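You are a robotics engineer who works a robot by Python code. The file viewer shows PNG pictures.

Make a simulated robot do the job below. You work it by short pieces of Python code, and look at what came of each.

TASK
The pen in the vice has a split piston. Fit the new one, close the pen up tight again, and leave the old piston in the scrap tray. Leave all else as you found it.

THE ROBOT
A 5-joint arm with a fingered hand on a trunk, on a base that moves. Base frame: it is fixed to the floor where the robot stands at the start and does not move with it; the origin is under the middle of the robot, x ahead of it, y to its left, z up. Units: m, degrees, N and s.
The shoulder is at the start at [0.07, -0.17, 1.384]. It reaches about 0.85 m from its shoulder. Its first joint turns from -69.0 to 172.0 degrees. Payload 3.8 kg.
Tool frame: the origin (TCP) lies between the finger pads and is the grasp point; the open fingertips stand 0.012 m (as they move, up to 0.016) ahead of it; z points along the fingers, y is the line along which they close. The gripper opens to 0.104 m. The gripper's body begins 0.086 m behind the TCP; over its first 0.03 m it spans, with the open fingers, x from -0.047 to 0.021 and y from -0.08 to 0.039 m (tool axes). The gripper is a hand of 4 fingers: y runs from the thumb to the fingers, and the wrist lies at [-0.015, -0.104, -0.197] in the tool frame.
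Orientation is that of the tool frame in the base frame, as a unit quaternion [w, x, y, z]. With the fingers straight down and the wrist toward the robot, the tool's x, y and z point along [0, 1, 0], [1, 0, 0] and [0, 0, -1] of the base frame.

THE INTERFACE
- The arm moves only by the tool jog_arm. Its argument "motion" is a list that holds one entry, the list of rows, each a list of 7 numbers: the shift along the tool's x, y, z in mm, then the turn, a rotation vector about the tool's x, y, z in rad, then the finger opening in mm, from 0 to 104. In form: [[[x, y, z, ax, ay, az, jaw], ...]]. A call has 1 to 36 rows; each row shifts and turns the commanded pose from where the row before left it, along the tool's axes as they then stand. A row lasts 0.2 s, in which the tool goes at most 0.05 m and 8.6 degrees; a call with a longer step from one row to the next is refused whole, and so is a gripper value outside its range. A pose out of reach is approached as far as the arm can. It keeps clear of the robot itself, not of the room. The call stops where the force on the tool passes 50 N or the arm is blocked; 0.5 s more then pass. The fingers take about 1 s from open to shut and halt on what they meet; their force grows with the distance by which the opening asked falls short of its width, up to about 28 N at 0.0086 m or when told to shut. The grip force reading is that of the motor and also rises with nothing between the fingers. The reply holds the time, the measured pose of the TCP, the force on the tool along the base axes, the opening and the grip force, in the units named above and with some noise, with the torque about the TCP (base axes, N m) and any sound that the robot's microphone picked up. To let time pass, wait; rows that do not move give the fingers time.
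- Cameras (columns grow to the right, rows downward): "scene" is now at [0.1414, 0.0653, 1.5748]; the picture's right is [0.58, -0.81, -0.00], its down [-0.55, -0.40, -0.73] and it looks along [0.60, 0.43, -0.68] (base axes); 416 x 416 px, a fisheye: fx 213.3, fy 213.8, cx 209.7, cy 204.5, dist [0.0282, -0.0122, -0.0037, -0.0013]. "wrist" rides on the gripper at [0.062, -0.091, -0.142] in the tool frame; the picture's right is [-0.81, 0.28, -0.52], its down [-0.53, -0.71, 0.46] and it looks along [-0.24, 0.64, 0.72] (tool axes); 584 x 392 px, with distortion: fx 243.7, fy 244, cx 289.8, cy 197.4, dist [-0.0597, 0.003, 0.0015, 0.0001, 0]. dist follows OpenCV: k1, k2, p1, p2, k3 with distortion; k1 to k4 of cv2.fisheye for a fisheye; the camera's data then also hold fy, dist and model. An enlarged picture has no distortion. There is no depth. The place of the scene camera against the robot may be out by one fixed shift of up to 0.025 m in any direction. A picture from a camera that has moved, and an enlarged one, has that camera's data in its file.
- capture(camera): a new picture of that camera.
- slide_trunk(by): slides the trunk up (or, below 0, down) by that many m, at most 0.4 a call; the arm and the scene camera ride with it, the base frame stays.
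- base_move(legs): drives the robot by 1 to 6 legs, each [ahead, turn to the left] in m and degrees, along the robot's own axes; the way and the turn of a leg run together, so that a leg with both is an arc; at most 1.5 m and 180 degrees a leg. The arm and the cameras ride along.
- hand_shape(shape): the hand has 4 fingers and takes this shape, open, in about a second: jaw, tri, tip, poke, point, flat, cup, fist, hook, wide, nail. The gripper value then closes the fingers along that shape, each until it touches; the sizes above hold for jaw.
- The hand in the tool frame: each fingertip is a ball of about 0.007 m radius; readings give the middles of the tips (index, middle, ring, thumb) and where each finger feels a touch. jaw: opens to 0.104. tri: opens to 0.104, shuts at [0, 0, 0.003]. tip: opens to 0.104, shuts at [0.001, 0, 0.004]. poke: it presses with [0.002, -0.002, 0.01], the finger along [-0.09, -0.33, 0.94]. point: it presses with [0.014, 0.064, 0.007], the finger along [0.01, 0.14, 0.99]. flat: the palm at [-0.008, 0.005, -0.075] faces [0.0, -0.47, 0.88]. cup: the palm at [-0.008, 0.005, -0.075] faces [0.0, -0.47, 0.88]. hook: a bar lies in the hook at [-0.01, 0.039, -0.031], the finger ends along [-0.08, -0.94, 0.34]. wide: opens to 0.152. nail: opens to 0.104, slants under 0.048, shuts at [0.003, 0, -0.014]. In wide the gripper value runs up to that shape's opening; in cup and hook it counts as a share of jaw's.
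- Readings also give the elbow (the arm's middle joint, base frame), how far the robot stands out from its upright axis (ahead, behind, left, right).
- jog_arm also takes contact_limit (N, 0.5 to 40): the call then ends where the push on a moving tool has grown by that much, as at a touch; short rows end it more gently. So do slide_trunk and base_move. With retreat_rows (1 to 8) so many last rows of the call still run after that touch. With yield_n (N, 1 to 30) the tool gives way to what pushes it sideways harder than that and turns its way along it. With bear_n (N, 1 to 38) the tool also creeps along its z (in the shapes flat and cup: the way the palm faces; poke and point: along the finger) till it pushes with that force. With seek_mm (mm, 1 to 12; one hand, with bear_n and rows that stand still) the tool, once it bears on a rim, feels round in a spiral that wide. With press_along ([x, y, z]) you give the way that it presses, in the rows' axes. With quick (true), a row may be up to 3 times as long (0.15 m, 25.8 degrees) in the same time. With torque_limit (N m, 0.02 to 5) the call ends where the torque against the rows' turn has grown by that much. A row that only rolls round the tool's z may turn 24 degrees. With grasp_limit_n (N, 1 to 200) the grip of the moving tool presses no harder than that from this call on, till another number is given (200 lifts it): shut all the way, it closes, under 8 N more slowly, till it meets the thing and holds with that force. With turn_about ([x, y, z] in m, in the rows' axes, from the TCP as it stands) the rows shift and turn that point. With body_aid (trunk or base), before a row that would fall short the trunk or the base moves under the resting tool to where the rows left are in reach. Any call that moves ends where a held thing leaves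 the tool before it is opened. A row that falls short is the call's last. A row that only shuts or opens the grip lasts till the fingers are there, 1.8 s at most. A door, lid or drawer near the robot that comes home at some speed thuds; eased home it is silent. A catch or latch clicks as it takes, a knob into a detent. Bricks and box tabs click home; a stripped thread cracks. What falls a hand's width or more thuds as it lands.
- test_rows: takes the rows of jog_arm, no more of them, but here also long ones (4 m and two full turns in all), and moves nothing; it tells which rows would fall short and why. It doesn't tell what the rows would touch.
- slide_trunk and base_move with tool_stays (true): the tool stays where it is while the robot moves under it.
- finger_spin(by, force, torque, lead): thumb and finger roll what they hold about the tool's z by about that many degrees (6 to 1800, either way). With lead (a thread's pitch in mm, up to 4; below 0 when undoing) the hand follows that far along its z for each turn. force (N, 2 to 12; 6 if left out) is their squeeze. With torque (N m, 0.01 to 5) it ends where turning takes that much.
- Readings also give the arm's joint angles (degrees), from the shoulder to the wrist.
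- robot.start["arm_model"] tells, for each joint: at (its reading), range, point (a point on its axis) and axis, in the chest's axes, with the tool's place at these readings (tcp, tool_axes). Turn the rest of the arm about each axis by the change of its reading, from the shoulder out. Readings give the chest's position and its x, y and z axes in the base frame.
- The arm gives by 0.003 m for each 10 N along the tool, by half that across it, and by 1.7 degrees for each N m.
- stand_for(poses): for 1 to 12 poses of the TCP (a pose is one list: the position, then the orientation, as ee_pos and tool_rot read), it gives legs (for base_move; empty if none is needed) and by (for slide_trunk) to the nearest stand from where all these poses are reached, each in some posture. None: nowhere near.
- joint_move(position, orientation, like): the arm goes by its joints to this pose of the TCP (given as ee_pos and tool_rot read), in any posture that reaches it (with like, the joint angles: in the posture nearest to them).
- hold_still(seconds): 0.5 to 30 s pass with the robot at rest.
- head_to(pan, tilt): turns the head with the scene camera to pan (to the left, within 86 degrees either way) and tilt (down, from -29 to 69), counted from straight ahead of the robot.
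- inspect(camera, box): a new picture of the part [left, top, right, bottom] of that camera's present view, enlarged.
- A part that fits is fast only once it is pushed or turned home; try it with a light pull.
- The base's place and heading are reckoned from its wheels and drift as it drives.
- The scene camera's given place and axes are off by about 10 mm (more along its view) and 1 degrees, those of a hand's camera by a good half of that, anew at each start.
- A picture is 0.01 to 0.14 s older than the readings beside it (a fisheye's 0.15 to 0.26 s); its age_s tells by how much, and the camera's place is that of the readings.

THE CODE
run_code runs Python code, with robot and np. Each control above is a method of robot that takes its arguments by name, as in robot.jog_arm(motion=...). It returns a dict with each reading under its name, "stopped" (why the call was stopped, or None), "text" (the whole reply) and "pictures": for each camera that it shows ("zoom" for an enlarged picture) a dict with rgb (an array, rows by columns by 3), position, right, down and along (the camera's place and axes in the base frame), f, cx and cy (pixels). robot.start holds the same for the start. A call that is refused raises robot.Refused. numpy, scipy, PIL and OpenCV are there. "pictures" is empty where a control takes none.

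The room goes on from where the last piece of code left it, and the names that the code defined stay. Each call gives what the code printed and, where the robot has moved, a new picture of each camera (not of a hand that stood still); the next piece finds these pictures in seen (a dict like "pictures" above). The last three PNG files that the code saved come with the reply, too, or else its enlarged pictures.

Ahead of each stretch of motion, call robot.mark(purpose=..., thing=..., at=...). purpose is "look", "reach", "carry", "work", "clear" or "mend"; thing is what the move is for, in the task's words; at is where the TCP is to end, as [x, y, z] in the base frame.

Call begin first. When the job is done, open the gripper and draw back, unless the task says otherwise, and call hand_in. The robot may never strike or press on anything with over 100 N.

Request:
begin()

```text
The code runs in /workdir/runs/start0.
clock: 0.0
ee_pos: [0.4022, -0.1588, 1.0632]
tool_rot: [0.003, 0.709, 0.705, -0.003]
force: [0.1, 0.3, 0.1]
wrist_torque: [0.0, 0.02, 0.02]
finger_gap: 0.1034
grasp_force: 0.2
shape: jaw
fingertips: [[0.0062, 0.0586, 0.0034], [-0.0109, 0.0585, 0.0039], [-0.0274, 0.0591, -0.0006], [-0.0003, -0.0583, 0.0019]]
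joint angles: [1.9, 0.6, 0.0, 143.3, 0.0, -108.2, 0.3]
elbow: [0.1096, -0.1733, 1.0443]
trunk travel left (down, up): [-0.836, 0.104]
robot x, y, heading: [-0.0051, 0.0047, -0.0]
stands out: [0.478, 0.272, 0.309, 0.309]
chest position: [-0.0007, -0.0001, 1.384]
chest axes: [[1.0, 0.0, 0.0], [0.0, 1.0, 0.0001], [0.0, -0.0001, 1.0]]
head pan, tilt: [35.6, 42.8]
at 0 s; pictures: scene, wrist
```

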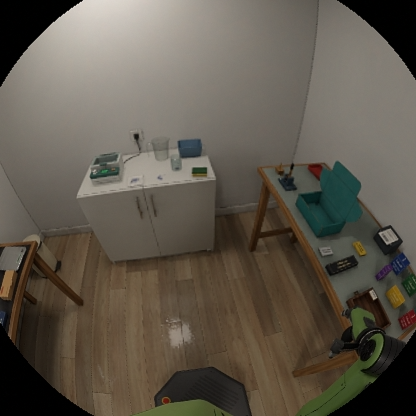

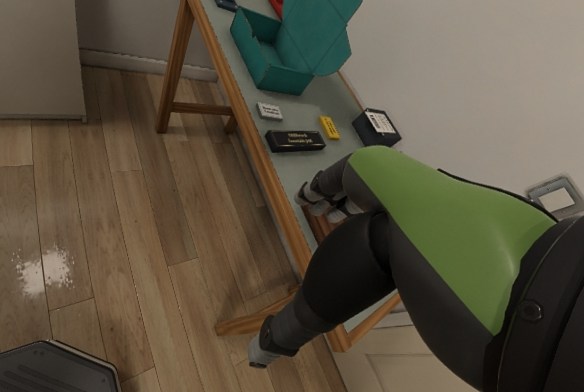

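```python
import numpy as np
from PIL import Image
print({k:v for k,v in robot.start.items() if k not in('pictures','text')})
def sv(p,name):
    Image.fromarray(np.asarray(p['rgb']).astype('uint8')).save(name)
r=robot.inspect(camera='scene',box=[265,145,335,215]); z1=r['pictures']['zoom']; sv(z1,'a.png')
r=robot.inspect(camera='scene',box=[300,210,416,326]); z2=r['pictures']['zoom']; sv(z2,'b.png')
r=robot.inspect(camera='scene',box=[80,110,220,250]); z3=r['pictures']['zoom']; sv(z3,'c.png')
print({k:v for k,v in z1.items() if k!='rgb'}, z1['rgb'].shape)
print({k:v for k,v in robot.start['pictures']['scene'].items() if k!='rgb'})
```

```text
{'stopped': None, 'clock': 0.0, 'ee_pos': [0.4022, -0.1588, 1.0632], 'tool_rot': [0.003, 0.709, 0.705, -0.003], 'force': [0.1, 0.3, 0.1], 'wrist_torque': [0.0, 0.02, 0.02], 'finger_gap': 0.1034, 'grasp_force': 0.2, 'shape': 'jaw', 'fingertips': [[0.0062, 0.0586, 0.0034], [-0.0109, 0.0585, 0.0039], [-0.0274, 0.0591, -0.0006], [-0.0003, -0.0583, 0.0019]], 'joint angles': [1.9, 0.6, 0.0, 143.3, 0.0, -108.2, 0.3], 'elbow': [0.1096, -0.1733, 1.0443], 'trunk travel left (down, up)': [-0.836, 0.104], 'robot x, y, heading': [-0.0051, 0.0047, -0.0], 'stands out': [0.478, 0.272, 0.309, 0.309], 'chest position': [-0.0007, -0.0001, 1.384], 'chest axes': [[1.0, 0.0, 0.0], [0.0, 1.0, 0.0001], [0.0, -0.0001, 1.0]], 'head pan, tilt': [35.6, 42.8], 'arm_model': {'at': [1.89, 0.63, 0.0, 143.29, 0.0, -108.18, 0.34], 'range': [[-66.0, 170.0], [-23.0, 147.0], [0.0, 0.0], [2.0, 144.0], [0.0, 0.0], [-115.0, 115.0], [-172.0, 172.0]], 'point': [[0.07, -0.1002, 0.0001], [0.07, -0.1694, 0.0001], [0.0733, -0.1705, -0.1017], [0.1108, -0.1732, -0.3383], [0.1869, -0.1726, -0.2807], [0.297, -0.1708, -0.1225], [0.3301, -0.1713, -0.1664]], 'axis': [[0.0, -1.0, 0.0001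], [-0.9995, 0.0, -0.033], [0.0, 0.0, 0.0], [-0.0004, -0.9999, 0.0111], [0.0, 0.0, 0.0], [-0.0004, -0.9999, 0.0111], [0.6019, -0.0091, -0.7986]], 'slides': [False, False, False, False, False, False, False], 'tcp': [0.4015, -0.1579, -0.3198], 'tool_axes': [[0.0051, 1.0, -0.0075], [1.0, -0.0051, 0.0001], [0.0001, -0.0075, -1.0]]}}
{'position': array([0.1414, 0.0653, 1.5748]), 'right': array([ 5.826e-01, -8.128e-01, -1.000e-04]), 'down': array([-0.5522, -0.3957, -0.7338]), 'along': array([ 0.5964,  0.4276, -0.6794]), 'f': 1006.7, 'cx': -267.0, 'cy': 341.8, 'age_s': 0.16} (416, 416, 3)
{'position': array([0.1414, 0.0653, 1.5748]), 'right': array([ 5.826e-01, -8.128e-01, -1.000e-04]), 'down': array([-0.5522, -0.3957, -0.7338]), 'along': array([ 0.5964,  0.4276, -0.6794]), 'f': 213.3, 'cx': 209.7, 'cy': 204.5, 'fy': 213.8, 'dist': array([ 0.0282, -0.0122, -0.0037, -0.0013]), 'model': 'fisheye', 'age_s': 0.16}
at 0 s; pictures: a.png, b.png, c.png
```

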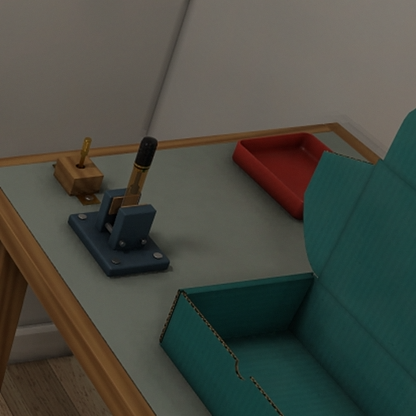

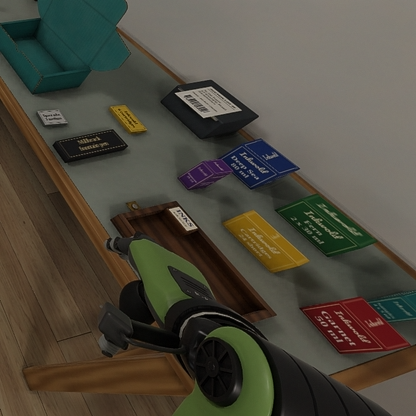

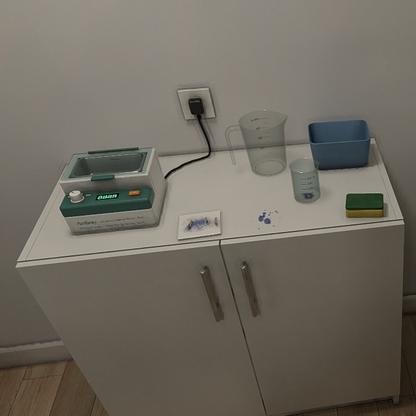

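```python
r=robot.inspect(camera='scene',box=[270,158,305,193]); z1=r['pictures']['zoom']; 
def sv(p,name,s=1):
    im=Image.fromarray(np.asarray(p['rgb']).astype('uint8'))
    if s!=1: im=im.resize((int(im.width*s),int(im.height*s)),Image.LANCZOS)
    im.save(name)
sv(z1,'a.png',2)
import cv2
def ray(p,u,v):
    f=p['f']; fy=p.get('fy',f)
    if 'dist' in p and p.get('model')=='fisheye':
        K=np.array([[f,0,p['cx']],[0,fy,p['cy']],[0,0,1]])
        x,y=cv2.fisheye.undistortPoints(np.array([[[u,v]]],float),K,np.array(p['dist'],float))[0,0]
    elif 'dist' in p:
        K=np.array([[f,0,p['cx']],[0,fy,p['cy']],[0,0,1]])
        x,y=cv2.undistortPoints(np.array([[[u,v]]],float),K,np.array(p['dist'],float))[0,0]
    else:
        x=(u-p['cx'])/f; y=(v-p['cy'])/fy
    d=np.array(p['right'])*x+np.array(p['down'])*y+np.array(p['along'])
    return np.array(p['position']),d/np.linalg.norm(d)
def onz(p,u,v,z):
    o,d=ray(p,u,v); return o+d*(z-o[2])/d[2]
S0=robot.start['pictures']['scene']
for n,(u,v) in dict(leg1=(252,249),leg2=(296,374),cabL=(110,262),cabR=(214,251)).items(): print(n,onz(S0,u,v,0))
for z in (0.7,0.75,0.8,0.85,0.9):
  print(z,[ (n,onz(S0,u,v,z).round(3)) for n,(u,v) in dict(c1=(258,167),c2=(325,163),vice=(288,186),edge=(345,322)).items()])
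r=robot.inspect(camera='scene',box=[235,140,416,400]); z2=r['pictures']['zoom']; sv(z2,'b.png',2)
sv(S0,'c.png',2.5)
```

```text
leg1 [1.26584295 0.39999111 0.        ]
leg2 [ 4.86854467e-01 -4.11057333e-01 -2.22044605e-16]
cabL [0.37565923 1.34504999 0.        ]
cabR [1.05187407e+00 6.71048805e-01 2.22044605e-16]
0.7 [('c1', array([1.47 , 0.561, 0.7  ])), ('c2', array([1.935, 0.104, 0.7  ])), ('vice', array([1.383, 0.281, 0.7  ])), ('edge', array([ 0.637, -0.317,  0.7  ]))]
0.75 [('c1', array([1.394, 0.532, 0.75 ])), ('c2', array([1.833, 0.102, 0.75 ])), ('vice', array([1.312, 0.269, 0.75 ])), ('edge', array([ 0.609, -0.295,  0.75 ]))]
0.8 [('c1', array([1.318, 0.504, 0.8  ])), ('c2', array([1.73, 0.1 , 0.8 ])), ('vice', array([1.241, 0.257, 0.8  ])), ('edge', array([ 0.58 , -0.273,  0.8  ]))]
0.85 [('c1', array([1.242, 0.476, 0.85 ])), ('c2', array([1.628, 0.097, 0.85 ])), ('vice', array([1.17 , 0.244, 0.85 ])), ('edge', array([ 0.552, -0.251,  0.85 ]))]
0.9 [('c1', array([1.166, 0.447, 0.9  ])), ('c2', array([1.525, 0.095, 0.9  ])), ('vice', array([1.099, 0.232, 0.9  ])), ('edge', array([ 0.524, -0.229,  0.9  ]))]
at 0 s; pictures: a.png, b.png, c.png
```

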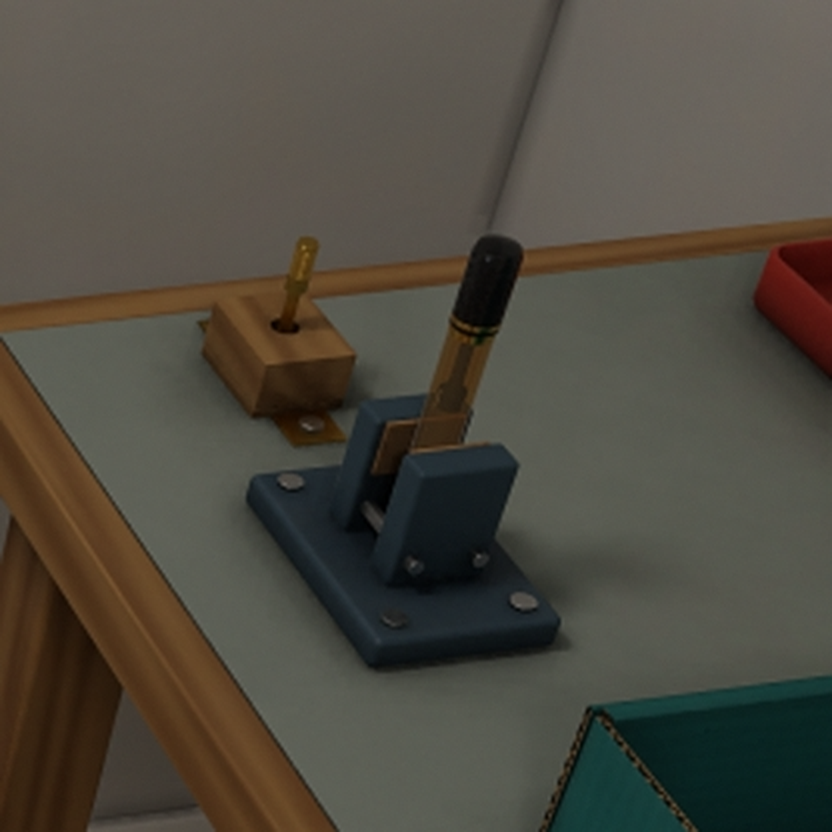

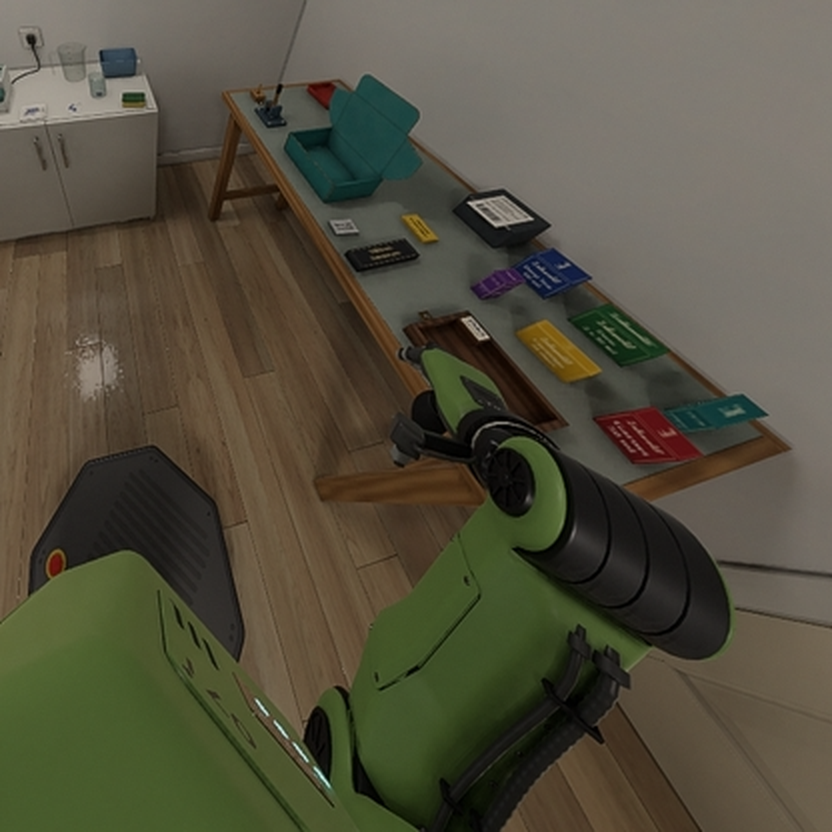

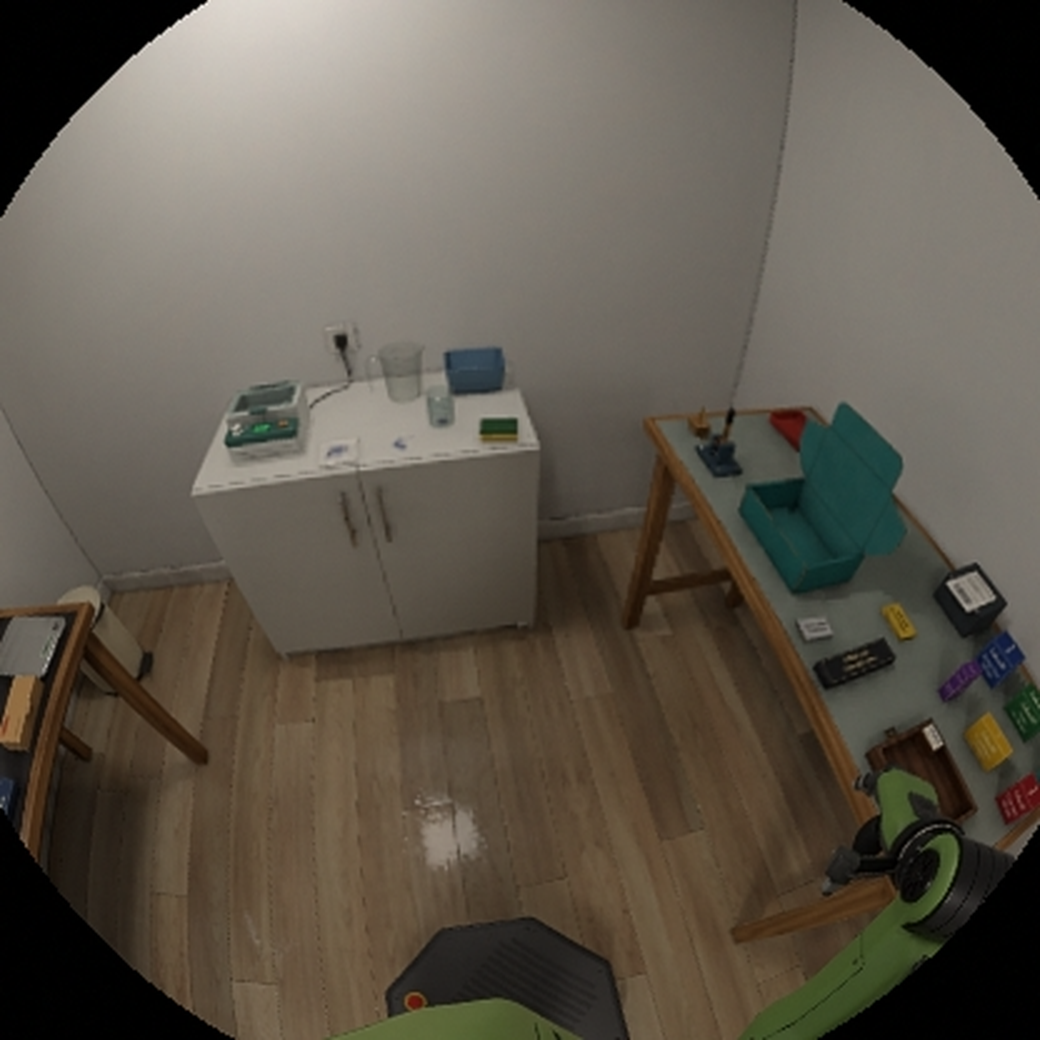

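```python
from scipy.spatial.transform import Rotation as Rot
from scipy.optimize import least_squares
AM=robot.start['arm_model']
def fk_chest(q):
    R=np.eye(3); t=np.zeros(3)
    for i in range(7):
        ax=np.array(AM['axis'][i],float)
        if np.linalg.norm(ax)<1e-6: continue
        ax/=np.linalg.norm(ax); p=np.array(AM['point'][i])
        Ri=Rot.from_rotvec(ax*np.radians(q[i]-AM['at'][i])).as_matrix()
        t=t+R@(p-Ri@p); R=R@Ri
    T=np.array(AM['tool_axes']).T
    U,_,Vt=np.linalg.svd(T); T=U@Vt
    return R@np.array(AM['tcp'])+t, R@T
IDX=[0,1,3,5,6]
LO=np.array([AM['range'][i][0] for i in IDX]); HI=np.array([AM['range'][i][1] for i in IDX])
def full(x):
    q=np.zeros(7); q[IDX]=x; return q
def ik_z(p,zdir=(0,0,-1),x0=(20,0,110,-90,0)):
    zdir=np.array(zdir,float)
    def f(x):
        P,R=fk_chest(full(x)); return np.r_[(P-p)*1000,(R[:,2]-zdir)*300]
    s=least_squares(f,np.clip(x0,LO+.01,HI-.01),bounds=(LO,HI))
    P,R=fk_chest(full(s.x)); return s.x,np.linalg.norm(s.fun),R
for z in (-0.3,-0.45):
  for x in (0.45,0.55,0.65):
    for y in (-0.35,-0.28,-0.22,-0.16,-0.1,-0.04):
        q,e,R=ik_z(np.array([x,y,z]))
        print(x,y,z,q.round(0),round(e,1),'yaw',round(np.degrees(np.arctan2(R[1,1],R[0,1]))))
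W0=robot.start['pictures']['wrist']
print(onz(S0,180,332,0),onz(W0,45,270,0))
def tri(rays):
    A=np.zeros((3,3));b=np.zeros(3)
    for o,d in rays:
        M=np.eye(3)-np.outer(d,d);A+=M;b+=M@o
    P=np.linalg.solve(A,b)
    return P,[round(float(np.linalg.norm(np.cross(P-o,d))),4) for o,d in rays]
print('leg1',tri([ray(S0,252,249),ray(W0,162,131)]))
print('card',tri([ray(S0,325.5,251),ray(W0,269,110)]))
print('yellow',tri([ray(S0,360,248),ray(W0,330,127)]))
r=robot.inspect(camera='scene',box=[150,300,215,365]); sv(r['pictures']['zoom'],'a.png',1.5)
```

```text
0.45 -0.35 -0.3 [  12.   30.  126. -115.   54.] 6.8 yaw -54
0.45 -0.28 -0.3 [  12.   21.  132. -114.   37.] 0.0 yaw -35
0.45 -0.22 -0.3 [  11.   12.  135. -112.   19.] 0.0 yaw -18
0.45 -0.16 -0.3 [  12.    1.  136. -111.    2.] 0.0 yaw -2
0.45 -0.1 -0.3 [  12.  -10.  134. -111.  -16.] 0.0 yaw 15
0.45 -0.04 -0.3 [  14.  -20.  130. -112.  -33.] 0.0 yaw 32
0.55 -0.35 -0.3 [  26.   24.  106. -103.   38.] 0.0 yaw -43
0.55 -0.28 -0.3 [  24.   17.  112. -103.   26.] 0.0 yaw -28
0.55 -0.22 -0.3 [  24.    9.  114. -102.   14.] 0.0 yaw -15
0.55 -0.16 -0.3 [  24.    1.  115. -102.    1.] 0.0 yaw -1
0.55 -0.1 -0.3 [  25.   -7.  113. -102.  -11.] 0.0 yaw 12
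0.55 -0.04 -0.3 [  26.  -15.  109. -101.  -23.] 0.0 yaw 25
0.65 -0.35 -0.3 [ 40.  19.  81. -88.  25.] 0.0 yaw -33
0.65 -0.28 -0.3 [ 38.  13.  87. -90.  17.] 0.0 yaw -22
0.65 -0.22 -0.3 [ 38.   7.  89. -90.   9.] 0.0 yaw -11
0.65 -0.16 -0.3 [ 38.   1.  89. -90.   1.] 0.0 yaw -1
0.65 -0.1 -0.3 [ 38.  -6.  88. -90.  -7.] 0.0 yaw 9
0.65 -0.04 -0.3 [ 40. -12.  84. -88. -15.] 0.0 yaw 20
0.45 -0.35 -0.45 [ -3.  27. 111. -81.  50.] 0.0 yaw -42
0.45 -0.28 -0.45 [ -4.  19. 116. -79.  33.] 0.0 yaw -25
0.45 -0.22 -0.45 [ -5.  10. 118. -77.  17.] 0.0 yaw -13
0.45 -0.16 -0.45 [ -4.   1. 118. -77.   1.] 0.0 yaw -1
0.45 -0.1 -0.45 [ -4.  -8. 117. -77. -14.] 0.0 yaw 11
0.45 -0.04 -0.45 [ -2. -17. 114. -78. -29.] 0.0 yaw 23
0.55 -0.35 -0.45 [ 14.  21.  91. -75.  36.] 0.0 yaw -35
0.55 -0.28 -0.45 [ 12.  14.  96. -74.  24.] 0.0 yaw -23
0.55 -0.22 -0.45 [ 12.   8.  98. -74.  13.] 0.0 yaw -12
0.55 -0.16 -0.45 [ 12.   1.  99. -74.   1.] 0.0 yaw -1
0.55 -0.1 -0.45 [ 13.  -6.  97. -74. -10.] 0.0 yaw 10
0.55 -0.04 -0.45 [ 14. -13.  94. -74. -21.] 0.0 yaw 21
0.65 -0.35 -0.45 [ 33.  17.  63. -62.  24.] 0.0 yaw -29
0.65 -0.28 -0.45 [ 30.  11.  69. -64.  16.] 0.0 yaw -19
0.65 -0.22 -0.45 [ 29.   6.  72. -65.   9.] 0.0 yaw -10
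0.65 -0.16 -0.45 [ 29.   1.  73. -65.   1.] 0.0 yaw -1
0.65 -0.1 -0.45 [ 30.  -5.  71. -64.  -7.] 0.0 yaw 8
0.65 -0.04 -0.45 [ 32. -10.  67. -63. -14.] 0.0 yaw 17
[0.3165208  0.45138354 0.        ] [0.41774092 0.28514308 0.        ]
leg1 (array([ 1.43753074,  0.44421377, -0.22327779]), [0.0109, 0.0109])
card (array([ 0.85936565, -0.08310618,  0.82496803]), [0.0062, 0.0062])
yellow (array([ 0.96857347, -0.25584511,  0.83377599]), [0.0082, 0.0082])
at 0 s; pictures: a.png
```

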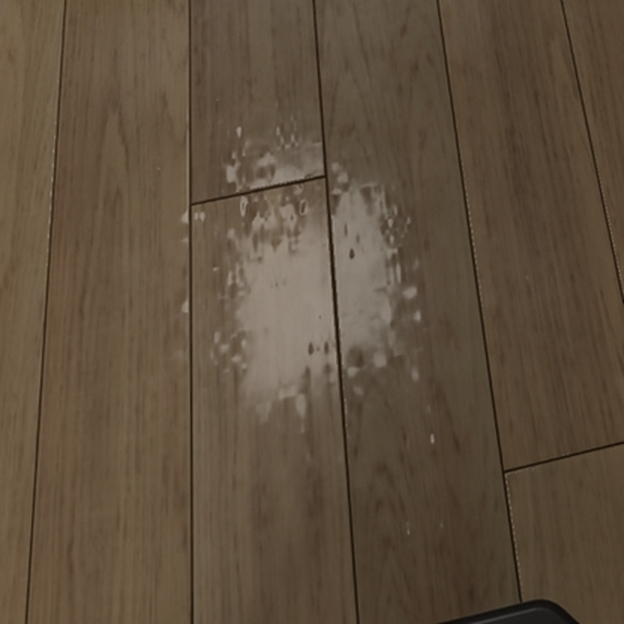

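```python
r=robot.inspect(camera='wrist',box=[170,0,370,160]); zw=r['pictures']['zoom']; sv(zw,'a.png',1.5); print(zw['rgb'].shape)
r=robot.inspect(camera='scene',box=[250,140,380,270]); zs=r['pictures']['zoom']; sv(zs,'b.png',2)
```

```text
(391, 584, 3)
at 0 s; pictures: a.png, b.png
```

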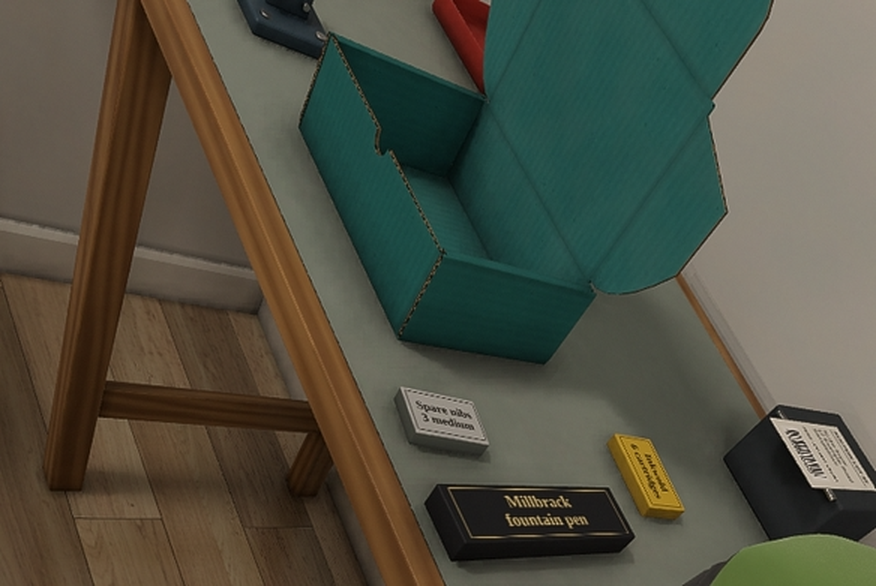

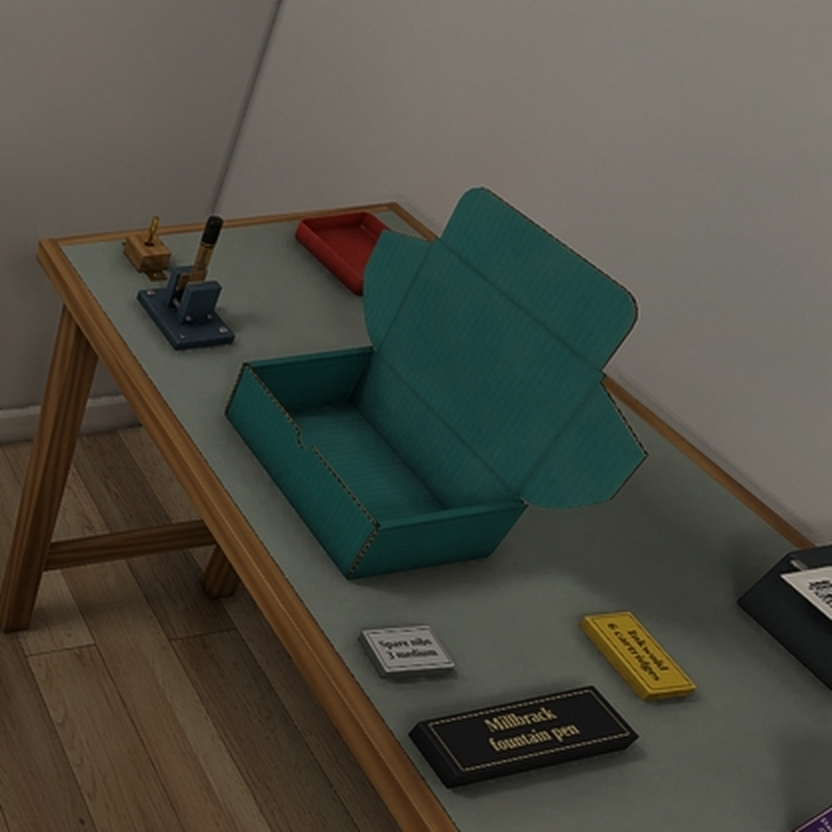

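```python
prs={'boxFRb':((350,578),(401,338)),'boxFLb':((226,414),(300,128)),'boxFLt':((245,363),(330,35)),'boxFRt':((380,527),(444,251)),'boxBRb':((490,557),(545,363)),'penbox':((449,787),(449,561)),'vice':((175,349),(254,33)),'leg':((15,631),(66,490)),'flap':((648,454),(727,211))}
for n,(a,b) in prs.items():
    print(n,tri([ray(zs,a[0]/2,a[1]/2),ray(zw,b[0]/1.5,b[1]/1.5)]))
for z in (0.78,0.81):
  print(z)
  for n,a in dict(vice=(188,322),block=(147,268),trayA=(298,243),trayB=(372,226),trayC=(362,294),cornerF=(38,243),cornerB=(397,203),edge=(420,832),boxFL=(226,414),boxFR=(350,578)).items():
    print('  ',n,onz(zs,a[0]/2,a[1]/2,z).round(3))
for n,(u,v) in dict(cabLb=(280,657),cabRb=(533,625),legA=(631,628),legB=(738,940)).items(): print(n,onz(S0,u/2.5,v/2.5,0))
for z in (0.8,0.85,0.9): print(z,onz(S0,540/2.5,449/2.5,z),onz(S0,193/2.5,492/2.5,z))
```

```text
boxFRb (array([ 0.92504573, -0.02539991,  0.81502589]), [0.0067, 0.0067])
boxFLb (array([1.095508  , 0.15125031, 0.81135506]), [0.0077, 0.0077])
boxFLt (array([1.0929537 , 0.15222841, 0.88949902]), [0.0073, 0.0073])
boxFRt (array([ 0.91544898, -0.02365418,  0.89885326]), [0.0064, 0.0064])
boxBRb (array([ 1.02231276, -0.13190574,  0.82392693]), [0.0076, 0.0076])
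penbox (array([ 0.75516752, -0.14563995,  0.80484438]), [0.0043, 0.0043])
vice (array([1.17865545, 0.24225476, 0.8116594 ]), [0.0088, 0.0088])
leg (array([ 1.35958097,  0.40713121, -0.14503424]), [0.0123, 0.0123])
flap (array([ 0.98309729, -0.16877507,  1.02047929]), [0.0074, 0.0074])
0.78
   vice [1.277 0.262 0.78 ]
   block [1.368 0.355 0.78 ]
   trayA [1.562 0.196 0.78 ]
   trayB [1.676 0.118 0.78 ]
   trayC [1.481 0.087 0.78 ]
   cornerF [1.336 0.512 0.78 ]
   cornerB [1.771 0.102 0.78 ]
   edge [ 0.716 -0.136  0.78 ]
   boxFL [1.126 0.16  0.78 ]
   boxFR [ 0.955 -0.024  0.78 ]
0.81
   vice [1.234 0.254 0.81 ]
   block [1.321 0.344 0.81 ]
   trayA [1.508 0.191 0.81 ]
   trayB [1.618 0.116 0.81 ]
   trayC [1.431 0.086 0.81 ]
   cornerF [1.291 0.495 0.81 ]
   cornerB [1.709 0.1   0.81 ]
   edge [ 0.694 -0.129  0.81 ]
   boxFL [1.089 0.157 0.81 ]
   boxFR [ 0.924 -0.02   0.81 ]
cabLb [3.83446680e-01 1.32274265e+00 2.22044605e-16]
cabRb [1.05667215 0.68311517 0.        ]
legA [1.24636645 0.38532086 0.        ]
legB [ 0.47117903 -0.41300977  0.        ]
0.8 [1.02678432 0.65240917 0.8       ] [0.38796917 1.28176238 0.8       ]
0.85 [0.969648   0.61452138 0.85      ] [0.37205738 1.20326067 0.85      ]
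0.9 [0.91251169 0.57663359 0.9       ] [0.35614558 1.12475897 0.9       ]
at 0 s; pictures: none, as the robot has not moved
```

```python
def arcs(legs,s=(0,0,0)):
    x,y,h=s; h=np.radians(h)
    for L,t in legs:
        t=np.radians(t)
        if abs(t)<1e-6: x+=L*np.cos(h); y+=L*np.sin(h)
        else: x+=L/t*(np.sin(h+t)-np.sin(h)); y+=-L/t*(np.cos(h+t)-np.cos(h))
        h+=t
    return np.array([x,y,np.degrees(h)])
s=least_squares(lambda v:(arcs([(v[0],v[1]),(v[0],v[2])])-[0.77,0.37,6])*[1,1,.01],[0.45,50,-44]); print(s.x)
def show(r,keys=('stopped','ee_pos','tool_rot','force','wrist_torque','finger_gap','grasp_force','joint angles','chest position','robot x, y, heading')):
    print({k:r.get(k) for k in keys})
robot.mark(purpose='reach',thing='pen in the vice',at=[1.17,0.25,1.06])
r=robot.base_move(legs=[[round(s.x[0],3),round(s.x[1],1)]]); show(r)
r=robot.head_to(pan=-22,tilt=48); show(r); print(r['text'])
```

```text
[  0.43868271  48.31991655 -42.31991655]
{'stopped': None, 'ee_pos': [0.7673, 0.3693, 1.064], 'tool_rot': [0.003, 0.354, 0.935, -0.001], 'force': [-0.4, 0.0, 0.8], 'wrist_torque': [-0.03, 0.04, -0.03], 'finger_gap': 0.1034, 'grasp_force': 0.0, 'joint angles': [1.9, 0.6, 0.0, 143.3, 0.0, -108.2, 0.3], 'chest position': [0.3838, 0.1688, 1.3842], 'robot x, y, heading': [0.382, 0.168, 48.8]}
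{'stopped': None, 'ee_pos': [0.7664, 0.3679, 1.0637], 'tool_rot': [0.003, 0.354, 0.935, -0.001], 'force': [-0.2, -0.1, -0.3], 'wrist_torque': [-0.01, 0.03, 0.03], 'finger_gap': 0.1034, 'grasp_force': 0.2, 'joint angles': [1.9, 0.6, 0.0, 143.3, 0.0, -108.2, 0.3], 'chest position': [0.3828, 0.1687, 1.3841], 'robot x, y, heading': [0.382, 0.168, 48.8]}
clock: 4.7
ee_pos: [0.7664, 0.3679, 1.0637]
tool_rot: [0.003, 0.354, 0.935, -0.001]
force: [-0.2, -0.1, -0.3]
wrist_torque: [-0.01, 0.03, 0.03]
finger_gap: 0.1034
grasp_force: 0.2
shape: jaw
fingertips: [[0.0062, 0.0586, 0.0034], [-0.0109, 0.0585, 0.0039], [-0.0274, 0.0591, -0.0006], [-0.0003, -0.0583, 0.0019]]
joint angles: [1.9, 0.6, 0.0, 143.3, 0.0, -108.2, 0.3]
elbow: [0.5874, 0.1383, 1.0446]
trunk travel left (down, up): [-0.836, 0.104]
robot x, y, heading: [0.382, 0.168, 48.8]
stands out: [0.477, 0.272, 0.309, 0.309]
chest position: [0.3828, 0.1687, 1.3841]
chest axes: [[0.6585, 0.7526, 0.0], [-0.7526, 0.6585, 0.0001], [0.0001, -0.0001, 1.0]]
head pan, tilt: [-22.0, 48.0]
at 5 s; pictures: scene, wrist
```

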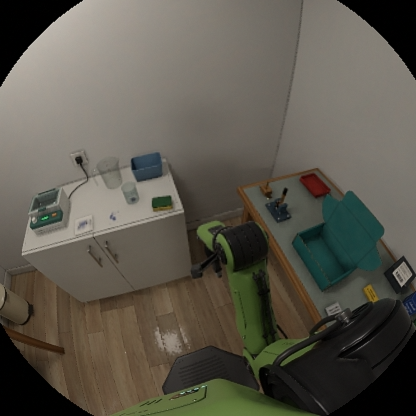

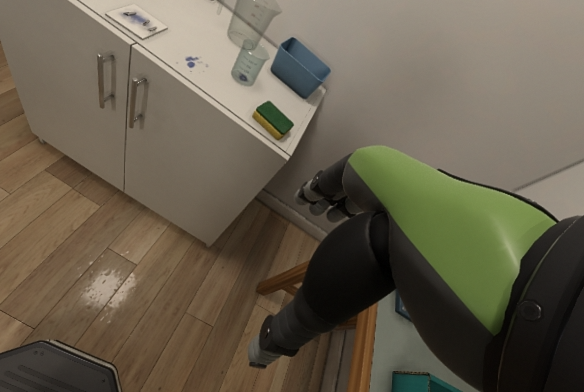

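```python
S1=seen['scene']
r=robot.inspect(camera='scene',box=[252,175,302,225]); z4=r['pictures']['zoom']; sv(z4,'a.png',2)
r=robot.inspect(camera='scene',box=[230,150,390,310]); z5=r['pictures']['zoom']; sv(z5,'b.png',2)
r=robot.inspect(camera='scene',box=[295,165,335,205]); z6=r['pictures']['zoom']; sv(z6,'c.png',1.5)
```

```text
at 5 s; pictures: a.png, b.png, c.png
```

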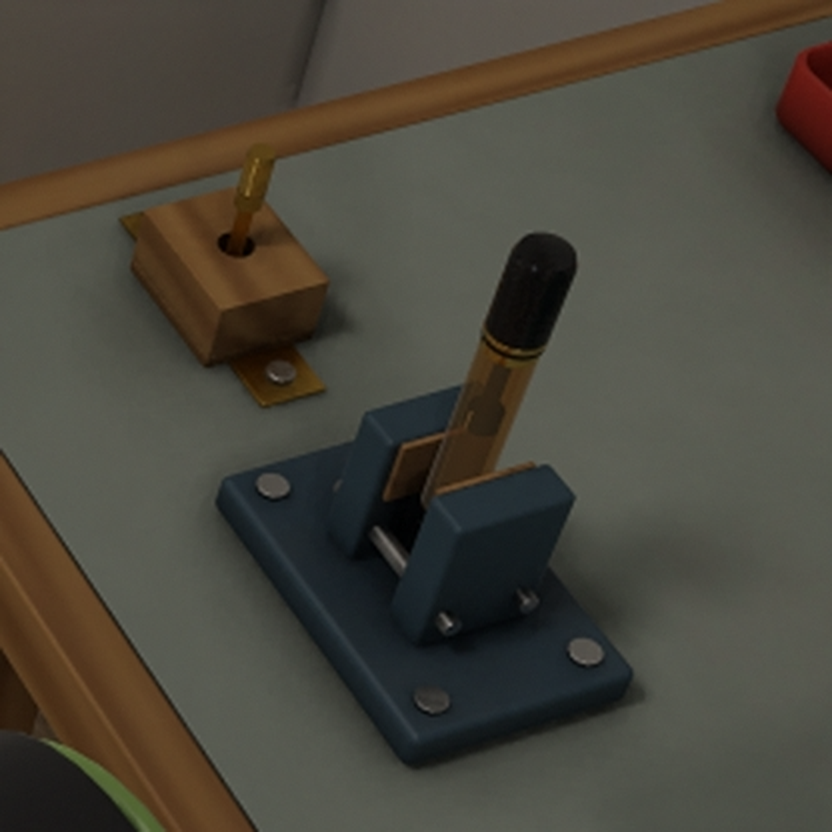

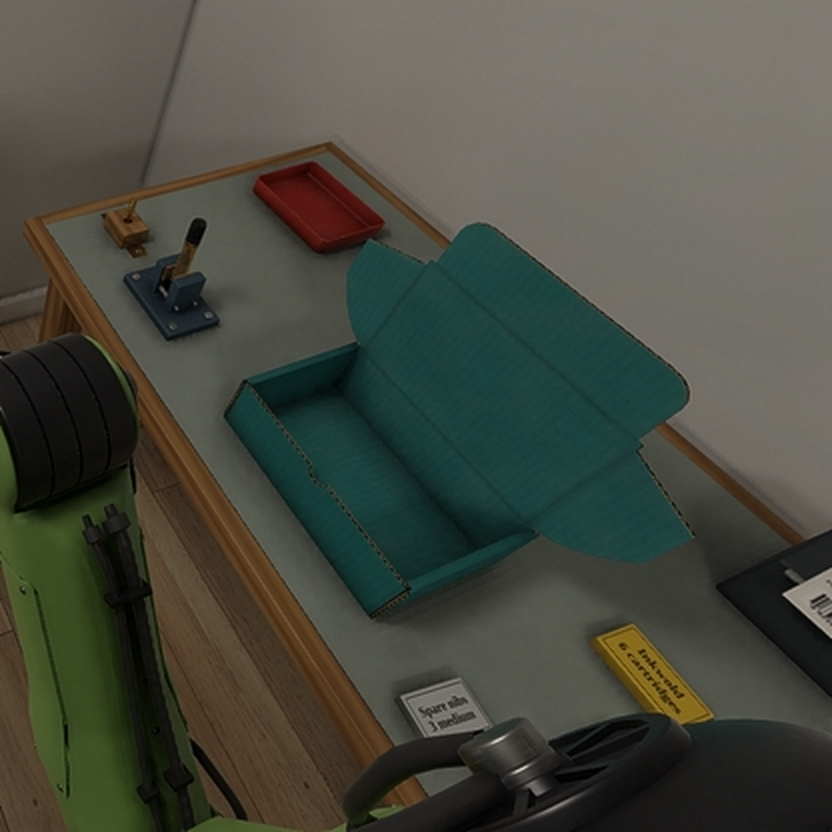

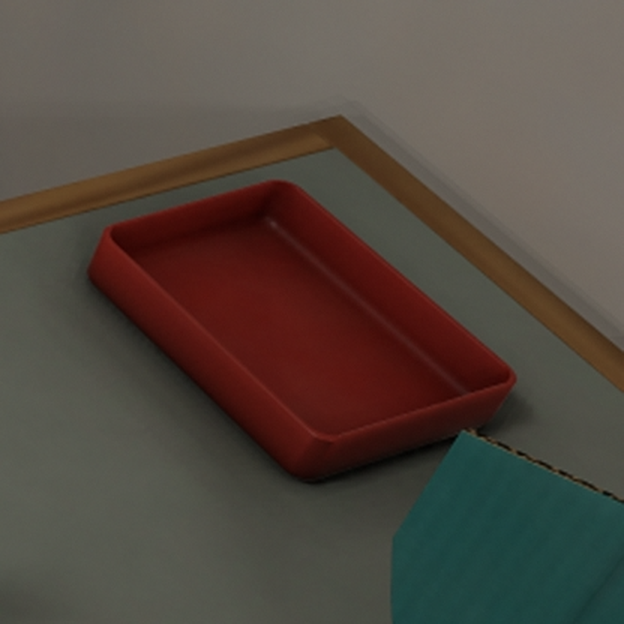

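```python
prs={'pentop':((498,245),(546,246)),'ring':((476,328),(513,345)),'newtop':((308,241),(262,151)),'hole':((285,326),(236,244)),'bolt1':((290,482),(273,486)),'bolt2':((393,620),(432,700)),'bolt3':((523,601),(586,652))}
for n,(a,b) in prs.items():
    print(n,tri([ray(z1,a[0]/2,a[1]/2),ray(z4,b[0]/2,b[1]/2)]))
prs={'boxFRb':((350,578),(373,617)),'boxFLb':((226,414),(224,415)),'cornerF':((38,243),(24,220)),'cornerB':((397,203),(329,142)),'trayA':((300,221),(258,175)),'trayB':((370,212),(314,162)),'lidtop':((478,188),(476,224)),'flapL':((385,231),(370,239))}
for n,(a,b) in prs.items():
    print(n,tri([ray(zs,a[0]/2,a[1]/2),ray(z5,b[0]/2,b[1]/2)]))
for z in (0.80,0.82):
    print(z,[onz(z6,u/1.5,v/1.5,z).round(3) for u,v in [(105,228),(285,181),(518,378),(325,440)]])
print(onz(S1,191,277,0), onz(seen['wrist'],210,247,0))
```

```text
pentop (array([1.18650349, 0.25116779, 0.9898935 ]), [0.0025, 0.0025])
ring (array([1.18130925, 0.24937168, 0.95830211]), [0.0016, 0.0016])
newtop (array([1.28144262, 0.33913205, 0.91276484]), [0.002, 0.002])
hole (array([1.282082  , 0.33916837, 0.87227391]), [0.0019, 0.0019])
bolt1 (array([1.19561596, 0.30011356, 0.86089533]), [0.0022, 0.0022])
bolt2 (array([1.13584001, 0.23645695, 0.86002046]), [0.0025, 0.0025])
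bolt3 (array([1.17121496, 0.20077558, 0.86274051]), [0.0022, 0.0022])
boxFRb (array([ 0.88634134, -0.01777192,  0.84915497]), [0.0022, 0.0022])
boxFLb (array([1.04714442, 0.15099638, 0.84520405]), [0.0019, 0.0019])
cornerF (array([1.25860354, 0.48068478, 0.83242107]), [0.0022, 0.0022])
cornerB (array([1.65632425, 0.09961384, 0.83519738]), [0.0007, 0.0007])
trayA (array([1.47313327, 0.1940577 , 0.8644522 ]), [0.0028, 0.0028])
trayB (array([1.5359976 , 0.12239281, 0.8715487 ]), [0.0001, 0.0001])
lidtop (array([1.13603266, 0.03159662, 1.12438164]), [0.0001, 0.0001])
flapL (array([1.18674582, 0.08641956, 1.03403347]), [0.0021, 0.0021])
0.8 [array([1.563, 0.186, 0.8  ]), array([1.643, 0.11 , 0.8  ]), array([ 1.539, -0.008,  0.8  ]), array([1.454, 0.068, 0.8  ])]
0.82 [array([1.536, 0.188, 0.82 ]), array([1.614, 0.113, 0.82 ]), array([ 1.512e+00, -1.000e-03,  8.200e-01]), array([1.429, 0.073, 0.82 ])]
[1.02529358 0.67760963 0.        ] [1.07194735 0.63917914 0.        ]
at 5 s; pictures: none, as the robot has not moved
```

```python
s=least_squares(lambda v:(arcs([(v[0],0),(v[1],v[2])],(0.382,0.168,48.8))-[0.735,0.415,0])*[1,1,.01],[0.2,0.3,-49]); print(s.x)
r=robot.base_move(legs=[[round(s.x[0],3),0],[round(s.x[1],3),round(s.x[2],1)]]); show(r)
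r=robot.capture(camera='scene'); S2=r['pictures']['scene']; sv(S2,'a.png',2.5)
```

```text
[  0.19150848   0.25679637 -48.8       ]
{'stopped': None, 'ee_pos': [1.1355, 0.2616, 1.0654], 'tool_rot': [0.002, 0.708, 0.706, -0.002], 'force': [-0.2, -0.3, -0.8], 'wrist_torque': [0.0, 0.02, 0.04], 'finger_gap': 0.1038, 'grasp_force': 0.1, 'joint angles': [2.0, 0.6, 0.0, 143.4, 0.0, -108.4, 0.4], 'chest position': [0.7325, 0.4185, 1.3833], 'robot x, y, heading': [0.7345, 0.4187, 0.1]}
at 9 s; pictures: scene, wrist, a.png
```

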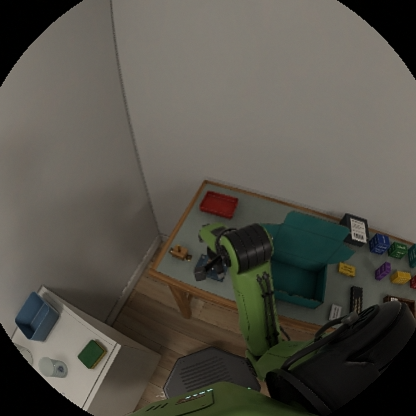

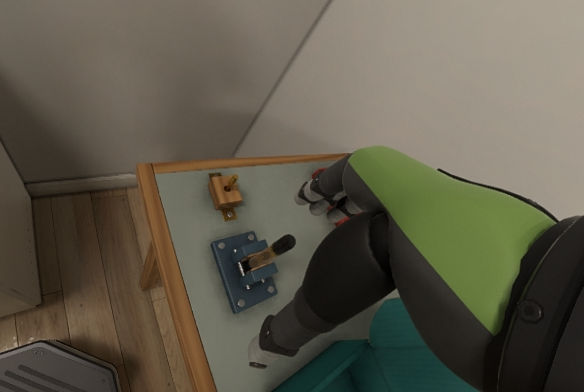

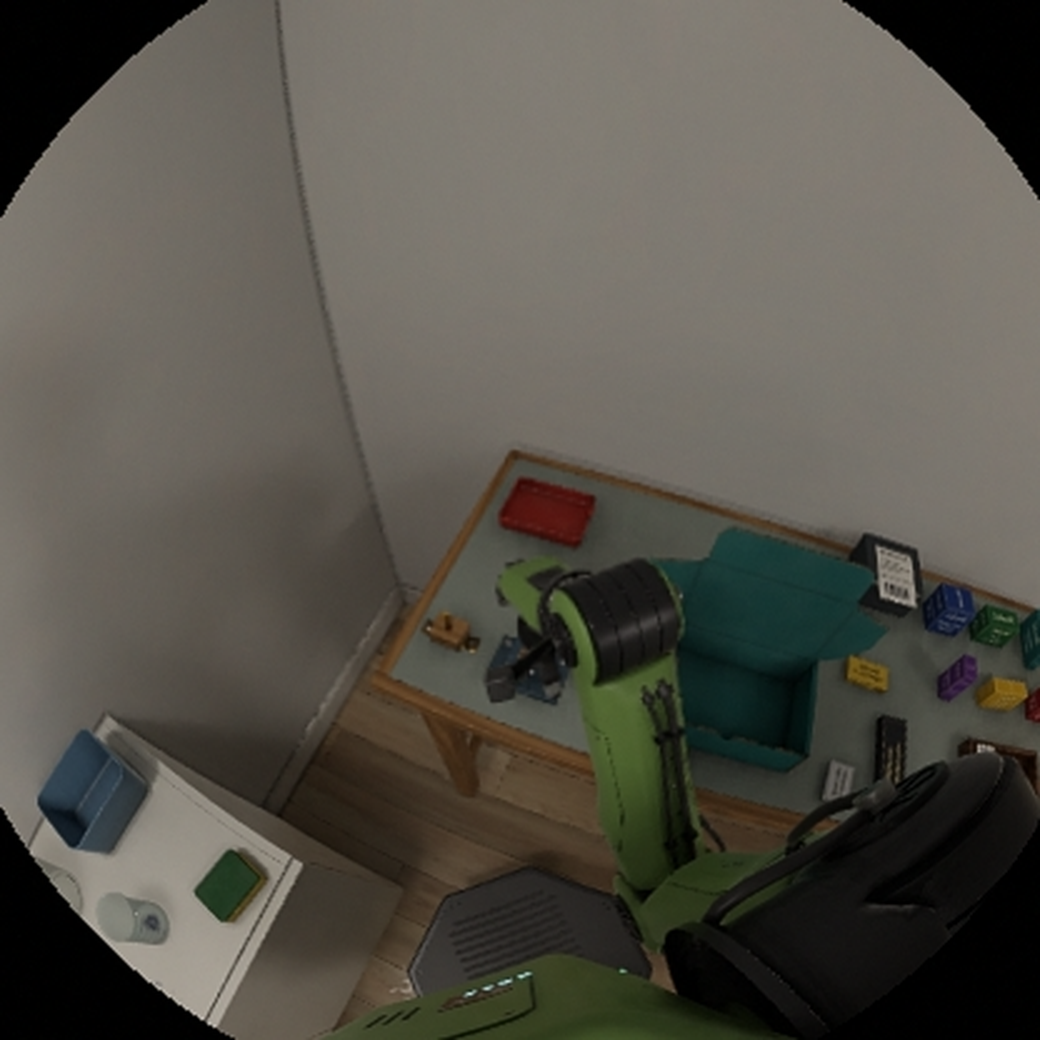

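```python
W2=seen['wrist']
r=robot.inspect(camera='wrist',box=[195,215,345,315]); zw2=r['pictures']['zoom']; sv(zw2,'a.png',2)
r=robot.inspect(camera='wrist',box=[180,160,279,226]); zw3=r['pictures']['zoom']; sv(zw3,'b.png',2)
r=robot.inspect(camera='scene',box=[160,215,235,290]); zs2=r['pictures']['zoom']; sv(zs2,'c.png',2)
```

```text
at 9 s; pictures: a.png, b.png, c.png
```

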